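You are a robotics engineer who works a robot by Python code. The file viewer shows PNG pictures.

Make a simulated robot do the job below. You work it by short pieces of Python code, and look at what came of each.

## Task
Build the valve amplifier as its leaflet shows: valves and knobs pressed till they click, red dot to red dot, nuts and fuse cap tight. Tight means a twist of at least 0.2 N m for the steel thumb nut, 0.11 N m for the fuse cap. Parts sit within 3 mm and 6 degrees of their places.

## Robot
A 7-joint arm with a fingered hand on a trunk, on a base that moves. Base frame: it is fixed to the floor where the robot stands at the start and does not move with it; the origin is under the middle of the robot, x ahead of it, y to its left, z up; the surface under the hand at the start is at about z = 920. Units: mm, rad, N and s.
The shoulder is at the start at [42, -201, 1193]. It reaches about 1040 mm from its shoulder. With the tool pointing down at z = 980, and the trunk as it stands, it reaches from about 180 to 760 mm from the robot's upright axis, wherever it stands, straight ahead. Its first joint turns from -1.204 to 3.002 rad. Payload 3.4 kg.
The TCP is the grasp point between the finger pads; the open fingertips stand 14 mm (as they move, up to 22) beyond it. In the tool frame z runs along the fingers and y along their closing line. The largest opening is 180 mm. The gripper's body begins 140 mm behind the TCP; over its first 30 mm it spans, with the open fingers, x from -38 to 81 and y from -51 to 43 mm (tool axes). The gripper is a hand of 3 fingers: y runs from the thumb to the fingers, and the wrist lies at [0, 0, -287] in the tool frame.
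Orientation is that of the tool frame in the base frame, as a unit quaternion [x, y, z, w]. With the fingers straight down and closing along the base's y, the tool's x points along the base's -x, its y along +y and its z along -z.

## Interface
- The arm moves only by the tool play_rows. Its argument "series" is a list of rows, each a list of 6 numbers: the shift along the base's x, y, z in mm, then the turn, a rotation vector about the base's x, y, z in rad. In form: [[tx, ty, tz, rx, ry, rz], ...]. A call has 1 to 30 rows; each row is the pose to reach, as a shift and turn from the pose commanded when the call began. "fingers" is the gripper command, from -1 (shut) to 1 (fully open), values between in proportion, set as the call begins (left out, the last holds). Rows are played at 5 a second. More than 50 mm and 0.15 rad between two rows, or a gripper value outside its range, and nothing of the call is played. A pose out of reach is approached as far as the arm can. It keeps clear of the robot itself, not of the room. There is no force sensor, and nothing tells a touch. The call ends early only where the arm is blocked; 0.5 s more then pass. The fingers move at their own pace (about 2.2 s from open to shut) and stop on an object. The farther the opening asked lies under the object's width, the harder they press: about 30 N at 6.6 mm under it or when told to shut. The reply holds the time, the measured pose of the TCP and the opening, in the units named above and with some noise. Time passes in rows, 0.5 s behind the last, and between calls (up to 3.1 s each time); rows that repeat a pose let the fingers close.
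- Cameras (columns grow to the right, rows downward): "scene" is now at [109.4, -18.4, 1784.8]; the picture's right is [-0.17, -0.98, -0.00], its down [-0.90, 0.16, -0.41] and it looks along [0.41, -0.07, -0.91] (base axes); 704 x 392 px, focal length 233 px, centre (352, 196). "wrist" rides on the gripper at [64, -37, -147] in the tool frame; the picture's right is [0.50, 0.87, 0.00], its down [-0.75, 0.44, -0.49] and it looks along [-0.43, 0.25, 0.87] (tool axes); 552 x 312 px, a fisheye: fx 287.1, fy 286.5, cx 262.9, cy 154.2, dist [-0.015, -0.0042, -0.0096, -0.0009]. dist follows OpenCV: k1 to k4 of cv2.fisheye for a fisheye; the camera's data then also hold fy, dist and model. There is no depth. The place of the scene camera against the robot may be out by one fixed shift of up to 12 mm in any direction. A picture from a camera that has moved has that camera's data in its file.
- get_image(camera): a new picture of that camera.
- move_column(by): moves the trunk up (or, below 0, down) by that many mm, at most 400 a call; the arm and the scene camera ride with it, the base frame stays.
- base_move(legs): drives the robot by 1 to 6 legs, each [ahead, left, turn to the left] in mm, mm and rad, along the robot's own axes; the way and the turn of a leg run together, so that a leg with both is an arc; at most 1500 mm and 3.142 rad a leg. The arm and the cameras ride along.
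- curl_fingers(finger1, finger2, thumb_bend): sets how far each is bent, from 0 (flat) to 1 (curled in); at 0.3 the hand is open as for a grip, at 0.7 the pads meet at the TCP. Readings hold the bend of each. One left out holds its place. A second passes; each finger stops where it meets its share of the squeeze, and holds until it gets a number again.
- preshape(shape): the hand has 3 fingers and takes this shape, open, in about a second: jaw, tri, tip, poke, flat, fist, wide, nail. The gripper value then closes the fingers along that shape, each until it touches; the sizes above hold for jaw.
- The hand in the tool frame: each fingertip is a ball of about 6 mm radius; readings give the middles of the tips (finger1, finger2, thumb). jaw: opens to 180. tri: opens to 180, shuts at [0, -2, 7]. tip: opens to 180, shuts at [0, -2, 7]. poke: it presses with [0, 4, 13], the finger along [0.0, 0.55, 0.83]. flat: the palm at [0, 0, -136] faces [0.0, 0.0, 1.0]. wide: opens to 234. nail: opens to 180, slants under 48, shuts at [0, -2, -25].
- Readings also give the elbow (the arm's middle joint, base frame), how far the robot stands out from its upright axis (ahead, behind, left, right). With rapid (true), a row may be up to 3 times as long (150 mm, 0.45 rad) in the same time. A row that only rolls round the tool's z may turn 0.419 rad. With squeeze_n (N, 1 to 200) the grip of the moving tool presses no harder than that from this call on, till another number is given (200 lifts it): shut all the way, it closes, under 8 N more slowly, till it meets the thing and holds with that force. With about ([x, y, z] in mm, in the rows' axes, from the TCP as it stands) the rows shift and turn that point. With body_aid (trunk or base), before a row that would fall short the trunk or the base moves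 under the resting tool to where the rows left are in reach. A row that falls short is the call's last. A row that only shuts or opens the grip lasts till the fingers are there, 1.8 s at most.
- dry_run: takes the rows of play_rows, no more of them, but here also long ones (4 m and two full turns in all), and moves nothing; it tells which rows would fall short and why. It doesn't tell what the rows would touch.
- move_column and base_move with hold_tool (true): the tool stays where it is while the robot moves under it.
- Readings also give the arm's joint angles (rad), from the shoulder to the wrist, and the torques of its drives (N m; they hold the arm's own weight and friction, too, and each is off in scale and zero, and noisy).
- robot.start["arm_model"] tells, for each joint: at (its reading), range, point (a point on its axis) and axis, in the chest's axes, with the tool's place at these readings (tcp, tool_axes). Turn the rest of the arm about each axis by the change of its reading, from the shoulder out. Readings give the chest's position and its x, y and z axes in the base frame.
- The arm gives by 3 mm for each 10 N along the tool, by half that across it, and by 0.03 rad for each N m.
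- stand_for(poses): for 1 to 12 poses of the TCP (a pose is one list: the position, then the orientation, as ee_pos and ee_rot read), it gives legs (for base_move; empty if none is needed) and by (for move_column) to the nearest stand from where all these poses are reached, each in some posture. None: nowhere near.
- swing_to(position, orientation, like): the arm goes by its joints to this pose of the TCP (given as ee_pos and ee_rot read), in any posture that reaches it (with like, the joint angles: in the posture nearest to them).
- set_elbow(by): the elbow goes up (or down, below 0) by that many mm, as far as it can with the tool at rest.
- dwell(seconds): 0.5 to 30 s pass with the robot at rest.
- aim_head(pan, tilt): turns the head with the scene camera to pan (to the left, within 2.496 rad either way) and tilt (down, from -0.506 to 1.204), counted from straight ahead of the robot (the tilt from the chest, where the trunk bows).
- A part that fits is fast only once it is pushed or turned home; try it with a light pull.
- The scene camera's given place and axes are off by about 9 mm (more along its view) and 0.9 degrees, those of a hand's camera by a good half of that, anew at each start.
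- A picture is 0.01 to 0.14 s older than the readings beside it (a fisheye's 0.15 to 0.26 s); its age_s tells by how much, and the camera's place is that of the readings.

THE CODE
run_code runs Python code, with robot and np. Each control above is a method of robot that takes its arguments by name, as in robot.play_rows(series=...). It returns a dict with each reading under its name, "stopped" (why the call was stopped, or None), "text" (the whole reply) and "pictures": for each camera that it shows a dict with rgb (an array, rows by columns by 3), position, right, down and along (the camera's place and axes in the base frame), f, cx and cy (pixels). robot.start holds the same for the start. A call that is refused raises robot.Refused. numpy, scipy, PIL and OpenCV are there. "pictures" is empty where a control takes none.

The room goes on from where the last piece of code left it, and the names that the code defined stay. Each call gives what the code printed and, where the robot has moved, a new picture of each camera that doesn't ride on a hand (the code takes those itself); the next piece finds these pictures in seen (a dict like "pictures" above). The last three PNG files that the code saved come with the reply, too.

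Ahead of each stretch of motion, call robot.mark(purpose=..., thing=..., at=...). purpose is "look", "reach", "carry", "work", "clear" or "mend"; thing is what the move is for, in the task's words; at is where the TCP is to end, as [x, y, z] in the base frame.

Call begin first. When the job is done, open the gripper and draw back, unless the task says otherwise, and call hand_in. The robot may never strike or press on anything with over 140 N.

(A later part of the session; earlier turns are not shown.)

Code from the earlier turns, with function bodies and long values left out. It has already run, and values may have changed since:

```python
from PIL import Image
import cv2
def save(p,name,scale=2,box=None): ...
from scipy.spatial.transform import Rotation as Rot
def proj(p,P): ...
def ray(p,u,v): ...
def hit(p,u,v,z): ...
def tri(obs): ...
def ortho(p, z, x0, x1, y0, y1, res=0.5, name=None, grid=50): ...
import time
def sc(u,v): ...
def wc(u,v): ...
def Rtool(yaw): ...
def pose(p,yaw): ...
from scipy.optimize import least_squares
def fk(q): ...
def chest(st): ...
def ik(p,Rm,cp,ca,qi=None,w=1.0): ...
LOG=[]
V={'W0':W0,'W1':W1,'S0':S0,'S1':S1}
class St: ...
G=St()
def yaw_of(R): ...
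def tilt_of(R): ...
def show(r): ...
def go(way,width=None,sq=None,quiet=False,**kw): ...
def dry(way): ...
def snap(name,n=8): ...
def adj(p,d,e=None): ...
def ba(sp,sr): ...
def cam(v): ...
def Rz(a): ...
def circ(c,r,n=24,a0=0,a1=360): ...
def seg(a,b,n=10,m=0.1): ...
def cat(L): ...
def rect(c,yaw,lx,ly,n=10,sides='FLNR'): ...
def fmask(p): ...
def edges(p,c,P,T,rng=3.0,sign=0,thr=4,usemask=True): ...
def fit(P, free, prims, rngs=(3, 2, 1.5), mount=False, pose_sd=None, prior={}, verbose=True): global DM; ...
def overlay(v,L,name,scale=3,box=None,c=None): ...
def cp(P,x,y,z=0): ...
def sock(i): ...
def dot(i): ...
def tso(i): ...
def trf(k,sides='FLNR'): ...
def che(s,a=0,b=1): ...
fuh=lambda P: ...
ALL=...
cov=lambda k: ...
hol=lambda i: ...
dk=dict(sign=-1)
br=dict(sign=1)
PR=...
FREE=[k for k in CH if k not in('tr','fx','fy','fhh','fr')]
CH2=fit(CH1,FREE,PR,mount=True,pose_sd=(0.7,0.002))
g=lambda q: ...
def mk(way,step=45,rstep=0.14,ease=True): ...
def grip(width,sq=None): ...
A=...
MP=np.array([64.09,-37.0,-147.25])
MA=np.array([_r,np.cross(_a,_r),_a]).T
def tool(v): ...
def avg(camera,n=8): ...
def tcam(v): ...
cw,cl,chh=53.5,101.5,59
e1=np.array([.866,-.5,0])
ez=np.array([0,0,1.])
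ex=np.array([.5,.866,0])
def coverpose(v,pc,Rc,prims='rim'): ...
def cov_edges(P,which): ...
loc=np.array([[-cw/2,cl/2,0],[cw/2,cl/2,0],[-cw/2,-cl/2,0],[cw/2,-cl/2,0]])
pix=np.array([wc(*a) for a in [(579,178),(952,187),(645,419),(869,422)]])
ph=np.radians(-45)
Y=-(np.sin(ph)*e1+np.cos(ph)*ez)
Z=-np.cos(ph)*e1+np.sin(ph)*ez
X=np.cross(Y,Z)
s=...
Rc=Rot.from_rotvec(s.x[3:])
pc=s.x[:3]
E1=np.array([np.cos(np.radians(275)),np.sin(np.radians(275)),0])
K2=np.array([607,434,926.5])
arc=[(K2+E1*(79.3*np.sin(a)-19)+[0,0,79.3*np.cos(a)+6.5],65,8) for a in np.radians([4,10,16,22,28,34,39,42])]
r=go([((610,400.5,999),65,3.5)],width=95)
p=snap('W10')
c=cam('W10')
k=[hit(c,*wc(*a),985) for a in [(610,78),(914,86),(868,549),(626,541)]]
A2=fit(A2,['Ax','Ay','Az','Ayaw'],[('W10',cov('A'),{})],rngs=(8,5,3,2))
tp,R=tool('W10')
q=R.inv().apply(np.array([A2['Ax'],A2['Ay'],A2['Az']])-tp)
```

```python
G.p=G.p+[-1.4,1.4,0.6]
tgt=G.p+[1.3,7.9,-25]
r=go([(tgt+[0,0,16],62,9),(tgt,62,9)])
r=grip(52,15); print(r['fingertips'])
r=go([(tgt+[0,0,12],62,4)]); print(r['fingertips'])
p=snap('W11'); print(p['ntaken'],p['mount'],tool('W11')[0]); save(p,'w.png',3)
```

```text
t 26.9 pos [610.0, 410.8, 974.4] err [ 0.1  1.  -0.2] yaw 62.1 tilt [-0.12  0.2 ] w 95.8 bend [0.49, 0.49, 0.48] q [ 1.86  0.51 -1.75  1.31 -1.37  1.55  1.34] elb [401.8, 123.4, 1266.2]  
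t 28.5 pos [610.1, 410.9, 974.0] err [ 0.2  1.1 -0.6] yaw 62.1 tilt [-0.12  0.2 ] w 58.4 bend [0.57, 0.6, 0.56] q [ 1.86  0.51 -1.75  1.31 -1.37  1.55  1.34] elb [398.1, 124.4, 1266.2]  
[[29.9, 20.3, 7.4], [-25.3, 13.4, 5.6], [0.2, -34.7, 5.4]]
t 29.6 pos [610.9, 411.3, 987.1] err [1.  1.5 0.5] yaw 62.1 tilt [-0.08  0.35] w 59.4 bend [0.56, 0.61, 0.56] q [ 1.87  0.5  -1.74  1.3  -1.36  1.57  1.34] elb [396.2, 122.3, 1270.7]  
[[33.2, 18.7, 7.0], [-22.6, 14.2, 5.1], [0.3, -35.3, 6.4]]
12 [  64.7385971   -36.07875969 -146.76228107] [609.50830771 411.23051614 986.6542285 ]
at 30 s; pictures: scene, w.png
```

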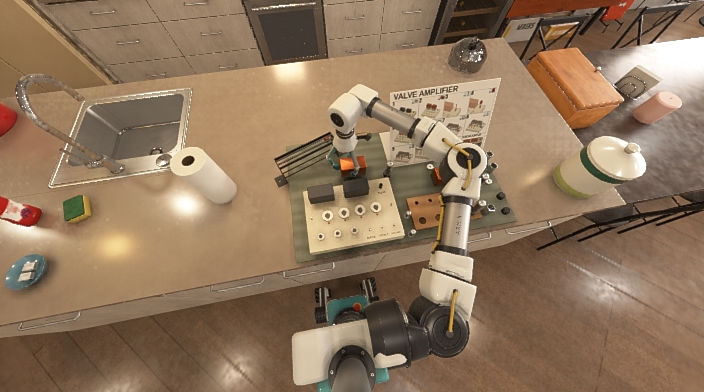

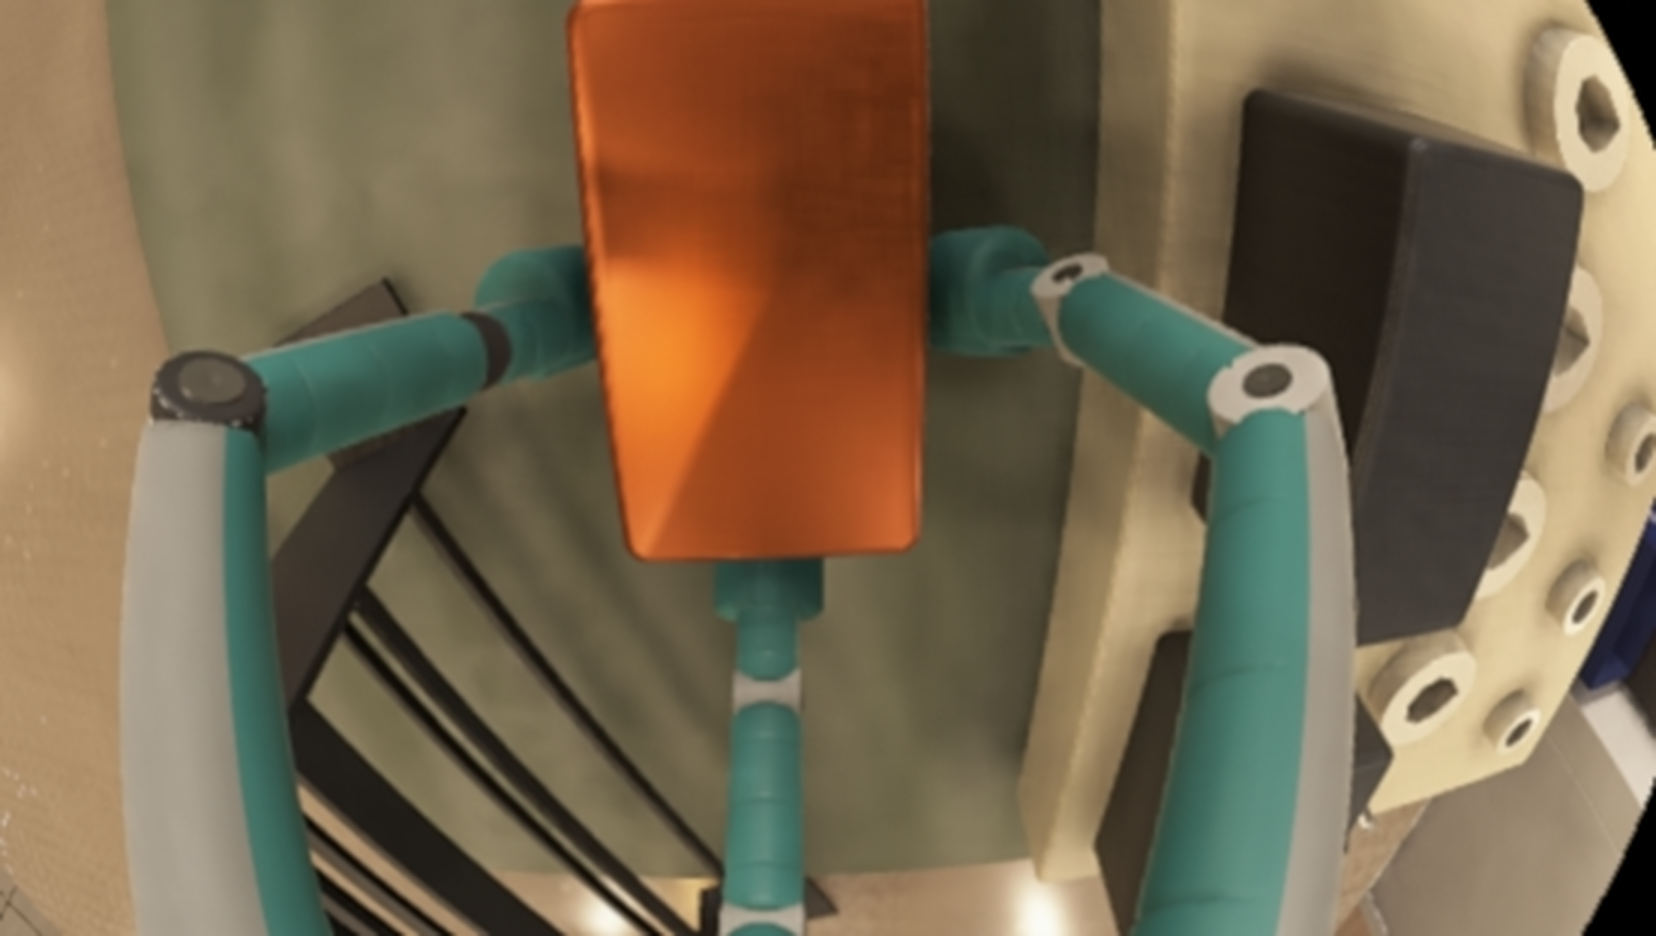

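```python
def tview(v):
    p=dict(V[v]); p['position']=MP.copy(); p['right'],p['down'],p['along']=MA.T; p.pop('E',None); V[v+'t']=p; return v+'t'
B3=np.array([e1,ex,ez]).T   # columns: toward camera, picture right, down
def boxpose(P):
    R=Rot.from_euler('xyz',[P['rx'],P['ry'],P['rz']],degrees=True); return B3@np.array([P['px'],P['py'],P['pz']]),B3@R.as_matrix()
def cedge(which,a=0,b=1):
    def f(P):
        p,R=boxpose(P); w,l=P['cw']/2,P['cl']/2
        E={'A':([-l,-w,0],[l,-w,0]),'B':([-l,w,0],[l,w,0]),'1':([l,-w,0],[l,w,0]),'2':([-l,-w,0],[-l,w,0])}
        return cat([seg(R@E[k][0]+p,R@E[k][1]+p,20,0.08) for k in which])
    return f
print(np.linalg.det(B3))
H=dict(px=22,py=0,pz=-12,rx=0,ry=0,rz=-2,cw=53.5,cl=101.5)
H10=fit(dict(H,px=11.7,py=-2,pz=11.8,rz=3),['px','py','pz','rz','cw'],[(tview('W10'),cedge('AB12'),{})],rngs=(5,3,2))
H10=fit(H10,['px','py','pz','rx','ry','rz'],[(tview('W10'),cedge('AB12'),{})],rngs=(2,))
H['cw']=H10['cw']
H=fit(H,['px','py','pz','rx','ry','rz'],[(tview('W11'),cedge('AB2'),dict(usemask=False))],rngs=(8,5,3,2))
overlay('W11t',[cedge('AB12')(H)],'a.png',box='auto');
```

```text
0.999956
n 80 med|res| px 0.20 cost 29 px=11.74(0.05) py=-1.93(0.04) pz=11.50(0.16) rz=2.94(0.07) cw=53.31(0.09)
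n 80 med|res| px 0.17 cost 26 px=11.77(0.05) py=-2.03(0.05) pz=11.31(0.19) rx=-1.30(0.46) ry=0.22(0.20) rz=2.90(0.07)
n 60 med|res| px 0.22 cost 31 px=30.87(0.27) py=0.32(0.05) pz=-15.77(0.17) rx=-0.41(0.47) ry=-0.55(0.33) rz=-1.70(0.07)
box (175, 0, 324, 200) scale 5.000
at 30 s; pictures: a.png
```

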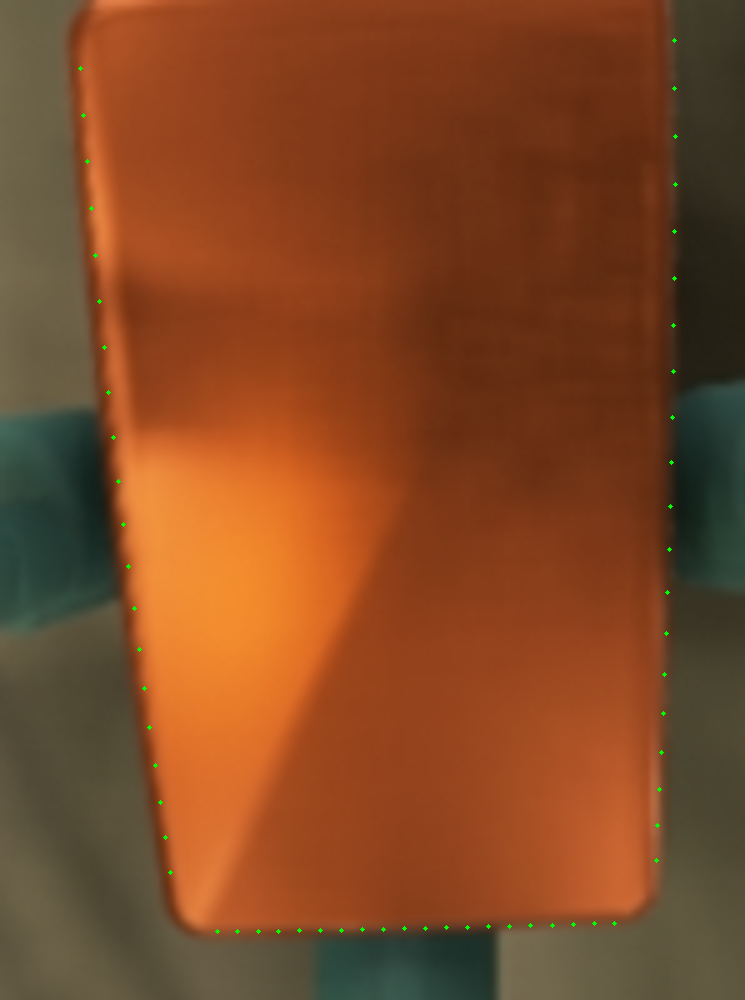

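```python
robot.mark(purpose='carry',thing='transformer cover',at=[480,544,1022])
r=go([((606,418,1060),62.3,30),((590,438,1094),62.6,35),((480.3,543.6,1088),63.4,35)]); print(r['fingertips'])
p=snap('W12'); print(p['ntaken'],p['mount'],tool('W12')[0]); 
overlay('W12',[f(CH2) for f in ALL],'a.png');
```

```text
t 32.6 pos [480.9, 543.5, 1087.1] err [ 0.6 -0.1 -0.9] yaw 63.5 tilt [-0.16  0.04] w 59.4 bend [0.57, 0.61, 0.56] q [ 2.06  0.3  -1.66  1.47 -1.18  1.64  1.71] elb [396.4, 201.5, 1343.2]  
[[32.8, 16.9, 7.2], [-24.9, 13.4, 6.6], [0.3, -35.3, 6.4]]
9 [  64.48974657  -34.49169357 -147.753767  ] [ 478.19308247  544.33488603 1087.65784336]
at 33 s; pictures: scene, a.png
```

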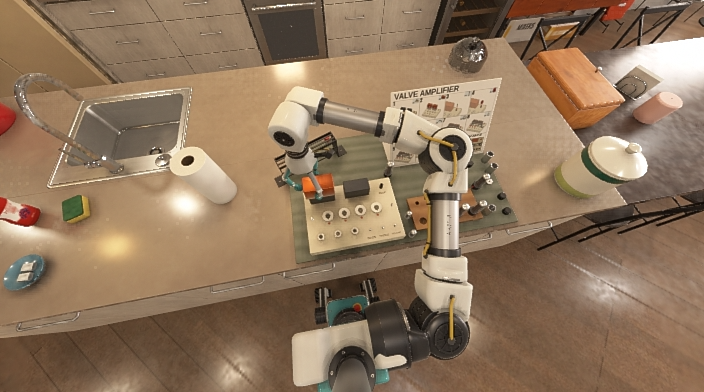

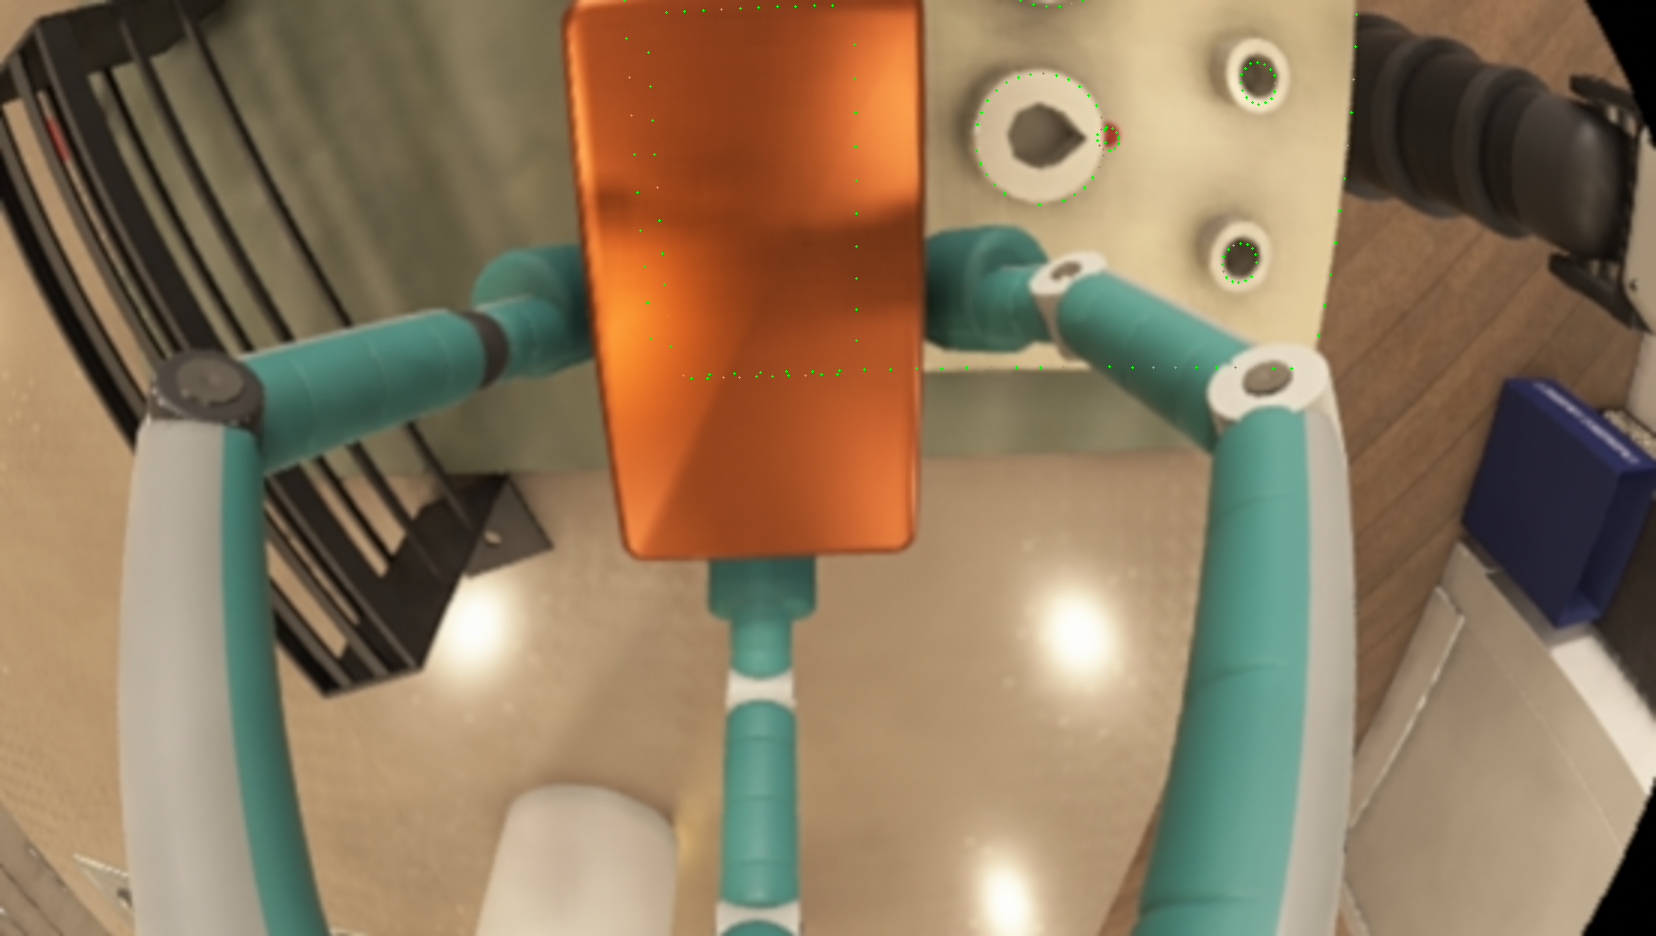

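```python
def fmask(p):
    if 'fm2' not in p:
        a=p['rgb'].astype(int); m=(((a[...,1]-a[...,0]>20)&(a[...,2]-a[...,0]>12))).astype(np.uint8)
        p['fm2']=cv2.dilate(m,np.ones((5,5),np.uint8))>0
    return p['fm2']
PR2=PR+[('W6',sock(i),br) for i in (2,3)]+[('W6',tso(i),dk) for i in (1,3)]+[('W6',che('N',0.15,.5),{}),('W6',che('L',0,.25),{})]
for v in ('W7','W8'): PR2+=[(v,sock(i),br) for i in (2,3)]+[(v,tso(i),dk) for i in (1,3)]+[(v,che('N',0.15,.5),{}),(v,che('L',0,.35),{})]
PR2+=[('W10',sock(1),br),('W10',tso(1),dk),('W10',tso(2),dk),('W10',tso(3),dk),('W10',trf('R','N'),dk),('W10',che('F',0.1,.3),{})]
PR2+=[('W9',sock(1),br),('W9',sock(4),br),('W9',tso(1),dk),('W9',tso(2),dk),('W9',tso(3),dk),('W9',trf('R','N'),dk),('W9',che('F',0.1,.3),{})]
PR2+=[('W12',sock(3),br),('W12',tso(2),dk),('W12',tso(3),dk),('W12',che('N',0.66,.98),{}),('W12',che('L',.33,.55),{})]
PR2+=[('W4',hol(i),dk) for i in (1,2,3)]+[('W4',che('F',0,.15),br),('W4',che('R',0,1),{})]
PR2=[q for q in PR2 if not (q[0] in('W0','W3') and len(q[1](CH2)[0])==48 and abs(q[1](CH2)[0][0,2]-CH2['Az'])<0.01)]
FREE2=[k for k in FREE if k[0]!='A']
t=time.time(); CH3=fit(CH2,FREE2,PR2,mount=True,pose_sd=(0.7,0.002),rngs=(4,2.5,1.5)); print(time.time()-t)
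```

```text
n 1658 med|res| px 0.12 cost 375 x=411.73(0.71) y=406.71(0.65) yaw=5.00(0.10) z=979.37(3.14) pitch=59.98(0.13) sh=11.65(0.10) sr=19.91(0.04) dx=-25.24(0.10) dr=3.74(0.05) tx=-71.99(0.18) ty0=4.95(0.08) tp=59.99(0.15) th=12.07(0.17) tir=6.83(0.03) Rx=82.15(0.18) Ry=-29.79(0.18) Lx=82.22(0.27) Ly=100.37(0.31) Tw=47.25(0.23) Tl=93.11(0.28) Th=53.48(0.26) xF=119.60(0.25) xN=-119.03(0.26) yL=168.96(0.42) yR=-170.84(0.36) h1x=439.61(0.72) h1y=148.21(0.72) h3x=449.26(0.78) h3y=38.58(0.83) hz=944.76(3.21) hr=7.60(0.04)
mount [3.478  1.2172 0.6116 0.0017 0.0036 0.0044] [0.6806 1.6175 2.6967 0.0011 0.0015 0.0017]
W0 [ 0.2463  1.0186  0.0229  0.0006 -0.0019  0.0015]
W1 [-0.1319 -0.4469  0.766  -0.003  -0.0053 -0.0034]
W10 [ 1.0232 -1.6135 -0.7712 -0.0009  0.0018  0.0014]
W12 [-0.1445  0.0724 -0.2811 -0.0017  0.0005 -0.0047]
W2 [ 0.1582 -0.3206 -0.1682 -0.0008 -0.004  -0.0004]
W3 [ 0.1344 -0.2388  0.3978  0.0004  0.0015 -0.0038]
W4 [-0.4959 -1.171   2.2968 -0.0008 -0.0006  0.0005]
W6 [-0.0059  0.9132  0.1778 -0.0038  0.0042  0.0037]
W7 [ 0.2394  0.5243 -1.2138  0.0012 -0.0019  0.0025]
W8 [-0.0111 -0.0034 -2.5342 -0.0023  0.0004  0.0011]
W9 [-1.5364  0.7674  0.6953  0.0021  0.0003 -0.0025]
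31.529603481292725
at 33 s; pictures: none, as the robot has not moved
```

```python
DM=G.last[0].copy()
for v,e in G.last[1].items(): V[v]['E']=e.copy()
CH=dict(CH3); CH.update(pitch=60,sh=12,tx=-72,ty0=5,tp=60,th=12,Rx=82,Lx=82,Ry=-30,Ly=100)
def chroma(v,name,fn):
    p=dict(V[v]); a=p['rgb'].astype(float); g=fn(a); fmask(V[v]); p['fm2']=V[v]['fm2']; p['rgb']=np.clip(np.repeat(g[...,None],3,2),0,255).astype(np.uint8); V[name]=p; return name
orange=lambda a:np.clip(((a[...,0]-a[...,1])/(a[...,0]+a[...,1]+20))*900,0,230)
def loc(v,prims,sd=(1.0,0.003),**k):
    fit(CH,[],[(v,)+q for q in prims],pose_sd=sd,**k); V[v]['E']=G.last[1][v].copy()
loc('W12',[q[1:] for q in PR2 if q[0]=='W12'])
T=cp(CH,82,100); print('target',T)
for nm,opt in [('W12',dict(usemask=False)),(chroma('W12','W12o',orange),dict(sign=1,usemask=False))]:
    A3=dict(Ax=T[0],Ay=T[1],Az=1102,Ayaw=5,Aw=53.5,Al=101.5)
    A3=fit(A3,['Ax','Ay','Az','Ayaw'],[(nm,lambda P:rect([P['Ax'],P['Ay'],P['Az']],P['Ayaw'],P['Aw'],P['Al'],20,'FLN'),opt)],rngs=(6,3,2))
    print(Rz(-5)@(np.array([A3['Ax'],A3['Ay'],0])-T*[1,1,0]))
overlay('W12',[cov('A')(A3)],'a.png',box='auto');
```

```text
n 49 med|res| px 0.12 cost 14 
W12 [-0.0455  0.1761 -0.366  -0.0022  0.001  -0.0053]
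target [484.69610628 513.47506497 979.36943374]
n 60 med|res| px 0.14 cost 39 Ax=481.22(0.03) Ay=515.27(0.13) Az=1102.45(0.16) Ayaw=5.01(0.07)
[-3.30153065  2.0921014   0.        ]
n 60 med|res| px 0.20 cost 24 Ax=481.81(0.04) Ay=513.06(0.14) Az=1105.68(0.18) Ayaw=5.23(0.09)
[-2.91595343 -0.16362231  0.        ]
box (171, 0, 323, 201) scale 4.975
at 33 s; pictures: a.png
```

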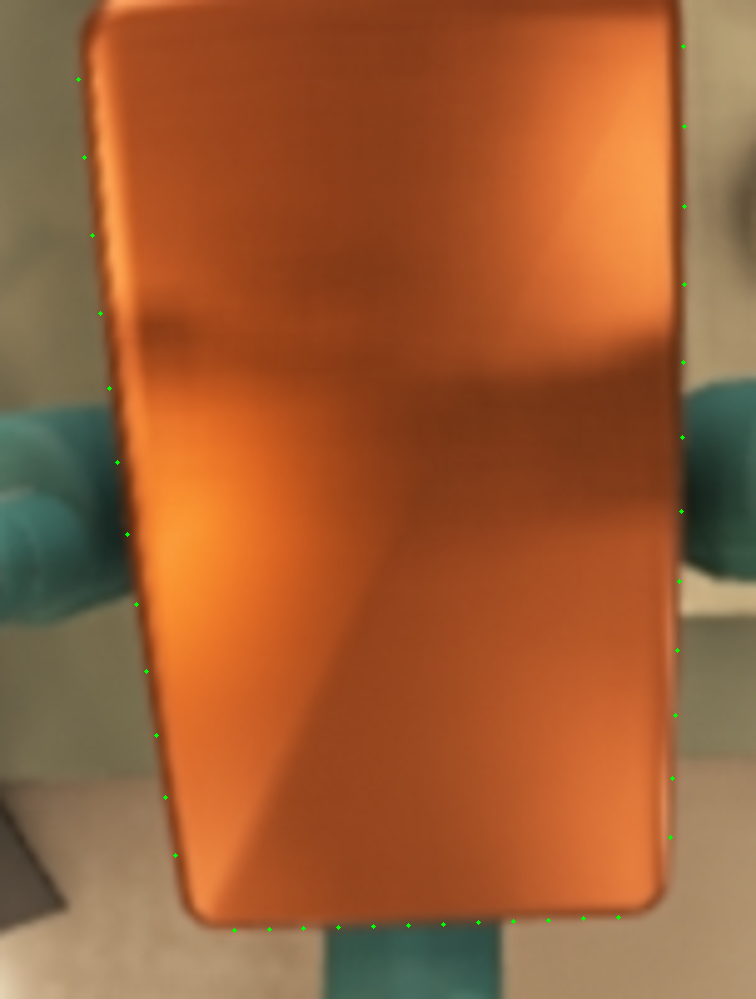

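```python
c=cam('W12'); print(c['position'],cam('W10')['position'])
a=ortho(c,1100.5,440,530,445,580,0.12,None,grid=10); b=ortho(cam('W10'),985.5,565,655,325,460,0.12,None,grid=10)
Image.fromarray(np.vstack([a,b])).save('a.png')
```

```text
[ 479.80008791  471.62113449 1234.51714984] [ 611.23936649  329.43696504 1145.49580042]
at 33 s; pictures: a.png
```

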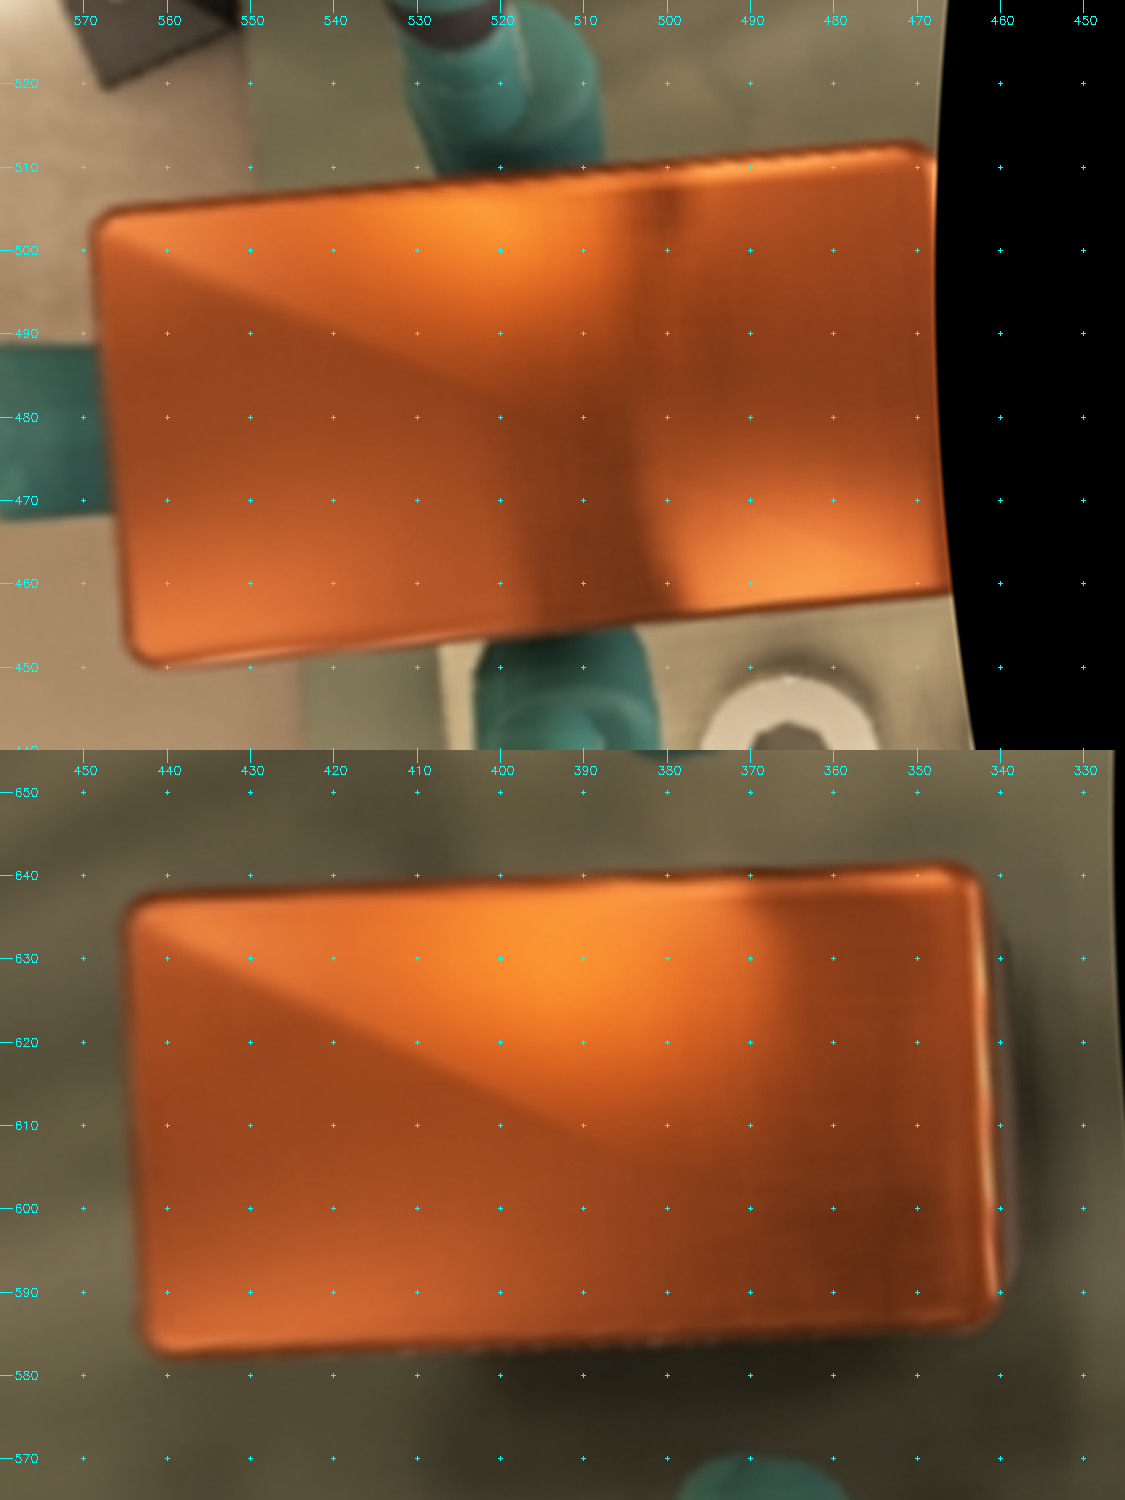

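```python
p0=G.p+[3.3,-2.3,0]
r=go([(p0+[0,0,-3],63.4,5),(p0+[0,0,-20],63.4,3.5)]); print(r['fingertips'])
p=snap('W13'); print(p['ntaken'],p['mount'],tool('W13')[0]); 
H13=fit(H,['px','py','pz','rx','ry','rz'],[(tview('W13'),cedge('AB2'),dict(usemask=False))],rngs=(8,5,3,2))
overlay('W13',[f(CH) for f in ALL],'a.png');
```

```text
t 34.5 pos [483.3, 543.5, 1068.3] err [-0.3  2.2  0.3] yaw 63.3 tilt [-0.2  -0.12] w 59.7 bend [0.57, 0.61, 0.55] q [ 2.03  0.3  -1.68  1.49 -1.21  1.61  1.71] elb [399.9, 198.3, 1331.3]  
[[32.3, 16.8, 7.0], [-24.9, 13.4, 6.6], [0.3, -35.3, 6.4]]
17 [  66.53757299  -36.64908835 -146.45161557] [ 482.29939128  541.57990276 1067.55347927]
n 60 med|res| px 0.19 cost 22 px=29.41(0.27) py=-1.39(0.05) pz=-16.30(0.16) rx=-0.11(0.38) ry=0.07(0.32) rz=-1.51(0.07)
at 35 s; pictures: scene, a.png
```

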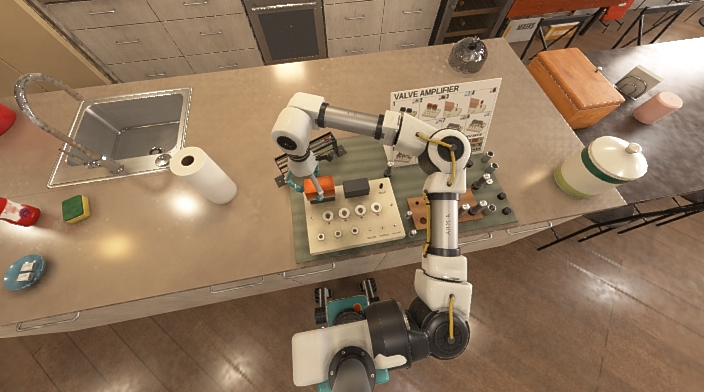

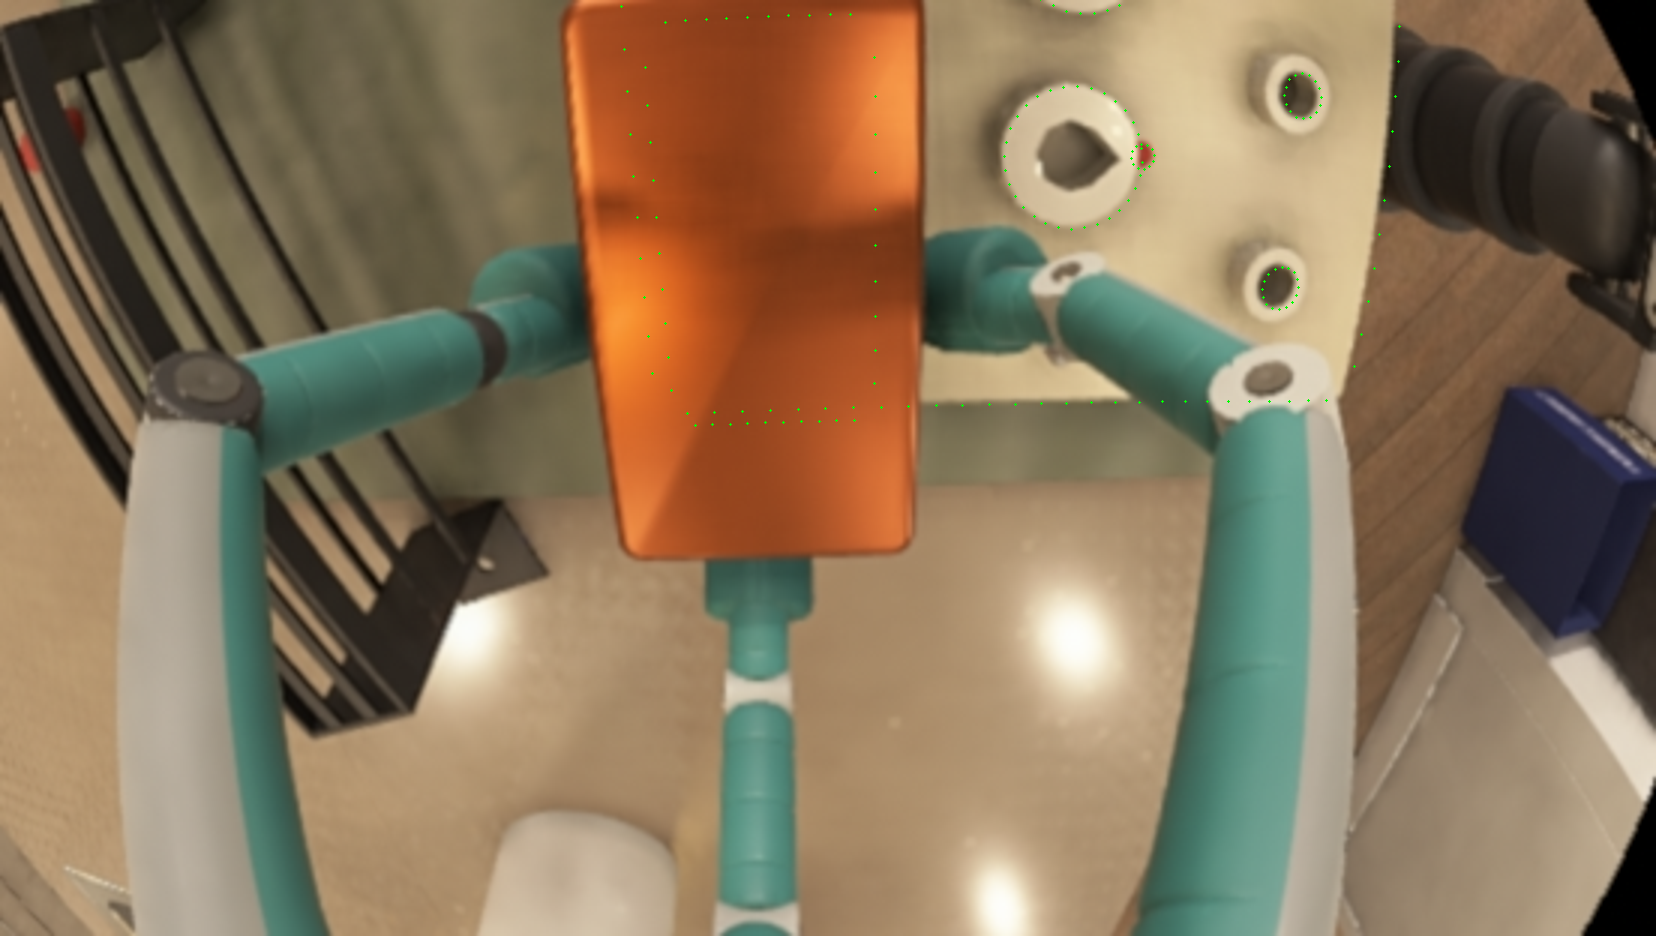

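```python
r=go([((G.p[0],G.p[1],1032),63.4,10),((G.p[0],G.p[1],1022),63.4,3.5)]); print(r['fingertips'])
p=snap('W14'); print(p['ntaken'],p['mount'],tool('W14')[0]); 
H14=fit(H,['px','py','pz','rx','ry','rz'],[(tview('W14'),cedge('AB2'),dict(usemask=False))],rngs=(8,5,3,2))
overlay('W14',[f(CH) for f in ALL],'a.png');
```

```text
t 36.2 pos [484.6, 542.6, 1022.5] err [1.  1.3 0.5] yaw 63.3 tilt [-0.04 -0.16] w 59.4 bend [0.56, 0.61, 0.56] q [ 1.97  0.31 -1.71  1.53 -1.26  1.55  1.73] elb [407.3, 197.3, 1308.7]  
[[32.8, 18.6, 7.0], [-24.3, 13.6, 6.2], [-0.5, -35.9, 5.9]]
28 [  64.56817613  -35.43984405 -147.09975556] [ 482.91241605  542.97947945 1022.40592823]
n 60 med|res| px 0.23 cost 37 px=30.64(0.31) py=-0.50(0.05) pz=-15.85(0.21) rx=-1.92(0.40) ry=-2.85(0.39) rz=-2.36(0.09)
at 36 s; pictures: scene, a.png
```

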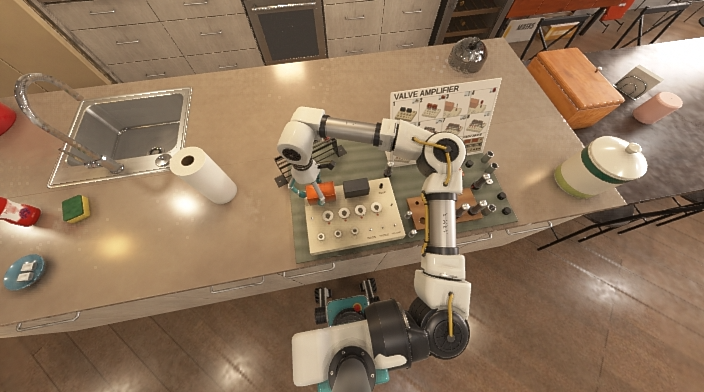

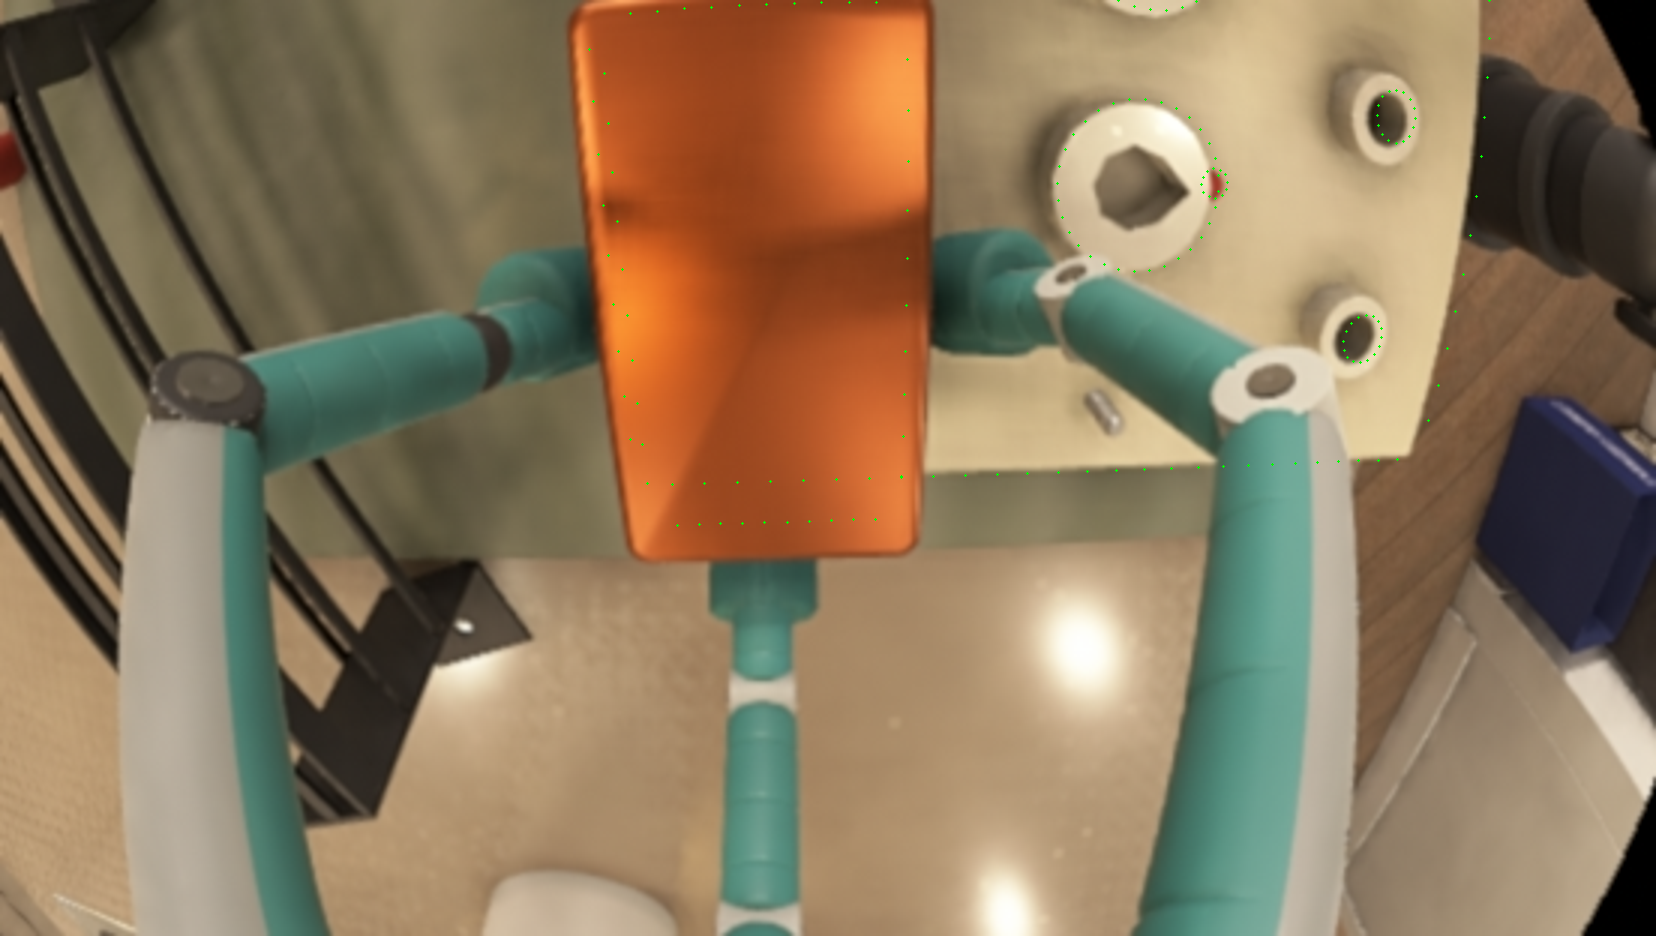

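```python
r=go([((G.p[0],G.p[1],1018.5),63.4,2)]); print(r['fingertips'],r['joint torques'],LOG[-2][2]['joint torques'])
p=snap('W15'); print(p['ntaken'],p['mount'],tool('W15')[0]); 
H15=fit(H,['px','py','pz','rx','ry','rz'],[(tview('W15'),cedge('AB2'),dict(usemask=False))],rngs=(8,5,3,2))
for v in ('W13','W14','W15'):
    loc(v,[(sock(3),br),(tso(2),dk),(tso(3),dk),(che('N',0.66,.98),{}),(che('L',.33,.55),{})],rngs=(5,3,2),verbose=False); print(v,cam(v)['position'])
```

```text
t 36.8 pos [484.6, 542.7, 1022.1] err [1.  1.4 3.6] yaw 63.3 tilt [ 0.06 -0.1 ] w 59.4 bend [0.56, 0.61, 0.56] q [ 1.97  0.31 -1.71  1.53 -1.26  1.55  1.73] elb [407.3, 197.3, 1308.7]  
[[32.8, 18.6, 7.0], [-24.3, 13.6, 6.2], [-0.5, -35.9, 5.9]] [24.9, -0.21, 4.81, -3.02, -0.02, -0.37, 0.1] [28.97, -0.33, 6.33, -4.46, 0.25, -0.23, 0.07]
45 [  64.58600318  -35.50531182 -147.07202666] [ 482.93374359  542.9460188  1021.93258986]
n 60 med|res| px 0.24 cost 39 px=30.78(0.32) py=-0.45(0.05) pz=-16.09(0.21) rx=-2.07(0.44) ry=-2.77(0.39) rz=-2.34(0.08)
W13 [ 483.94617864  469.20839373 1216.26540898]
W14 [ 484.82198624  469.28595169 1173.75167736]
W15 [ 484.81750604  469.56888753 1170.25303216]
at 37 s; pictures: scene
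```

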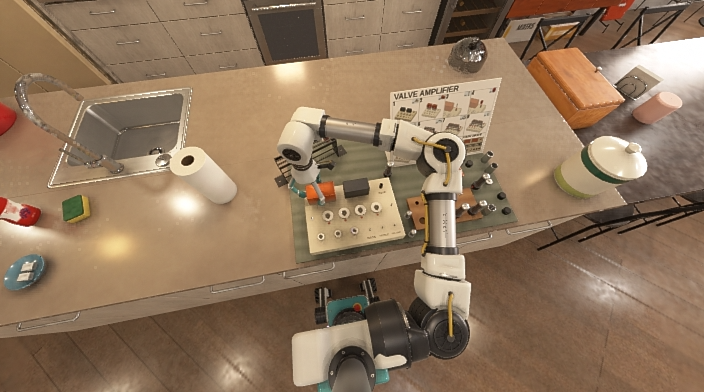

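```python
c=cam('W0'); k=[hit(c,*wc(*a),987) for a in [(794,331),(994,421),(938,514),(743,432)]]; print(np.round(k,1))
Bc=dict(Ax=np.mean(k,0)[0],Ay=np.mean(k,0)[1],Az=987,Ayaw=5,Aw=53.5,Al=101.5)
Bc=fit(Bc,['Ax','Ay','Ayaw'],[('W0',cov('A'),{})])
robot.mark(purpose='clear',thing='transformer cover',at=[483,541,1075])
r=go([((G.p[0],G.p[1],1022),63.4)],width=95)
r=go([((G.p[0],G.p[1],1075),63.4,30)])
p=snap('W16'); save(p,'a.png',3)
robot.mark(purpose='reach',thing='second transformer cover',at=[548,0,975])
r=go([((490,400,1095),52),((520,20,1080),5)])
p=snap('W17'); save(p,'b.png',3)
```

```text
[[519.2 -45.8 987. ]
 [510.9  53.9 987. ]
 [564.9  59.9 987. ]
 [572.2 -41.5 987. ]]
n 48 med|res| px 0.25 cost 39 Ax=542.03(0.22) Ay=6.18(0.10) Ayaw=5.26(0.34)
t 37.6 pos [485.3, 542.5, 1019.8] err [ 1.7  1.2 -2.2] yaw 63.3 tilt [0. 0.] w 65.4 bend [0.55, 0.59, 0.54] q [ 1.97  0.31 -1.71  1.53 -1.26  1.55  1.73] elb [407.3, 197.3, 1308.7]  
t 39.0 pos [484.5, 541.3, 1074.0] err [ 0.9 -0.  -1. ] yaw 63.3 tilt [0.1  0.06] w 94.1 bend [0.49, 0.49, 0.49] q [ 2.03  0.3  -1.67  1.48 -1.21  1.63  1.7 ] elb [399.2, 194.3, 1333.2]  
t 42.3 pos [520.6, 19.9, 1078.4] err [ 0.6 -0.1 -1.6] yaw 4.9 tilt [0.11 0.  ] w 94.1 bend [0.49, 0.49, 0.49] q [ 2.17  1.26 -1.78  1.45 -1.46  1.88  1.74] elb [202.0, -90.3, 1257.7]
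at 42 s; pictures: scene, a.png, b.png
```

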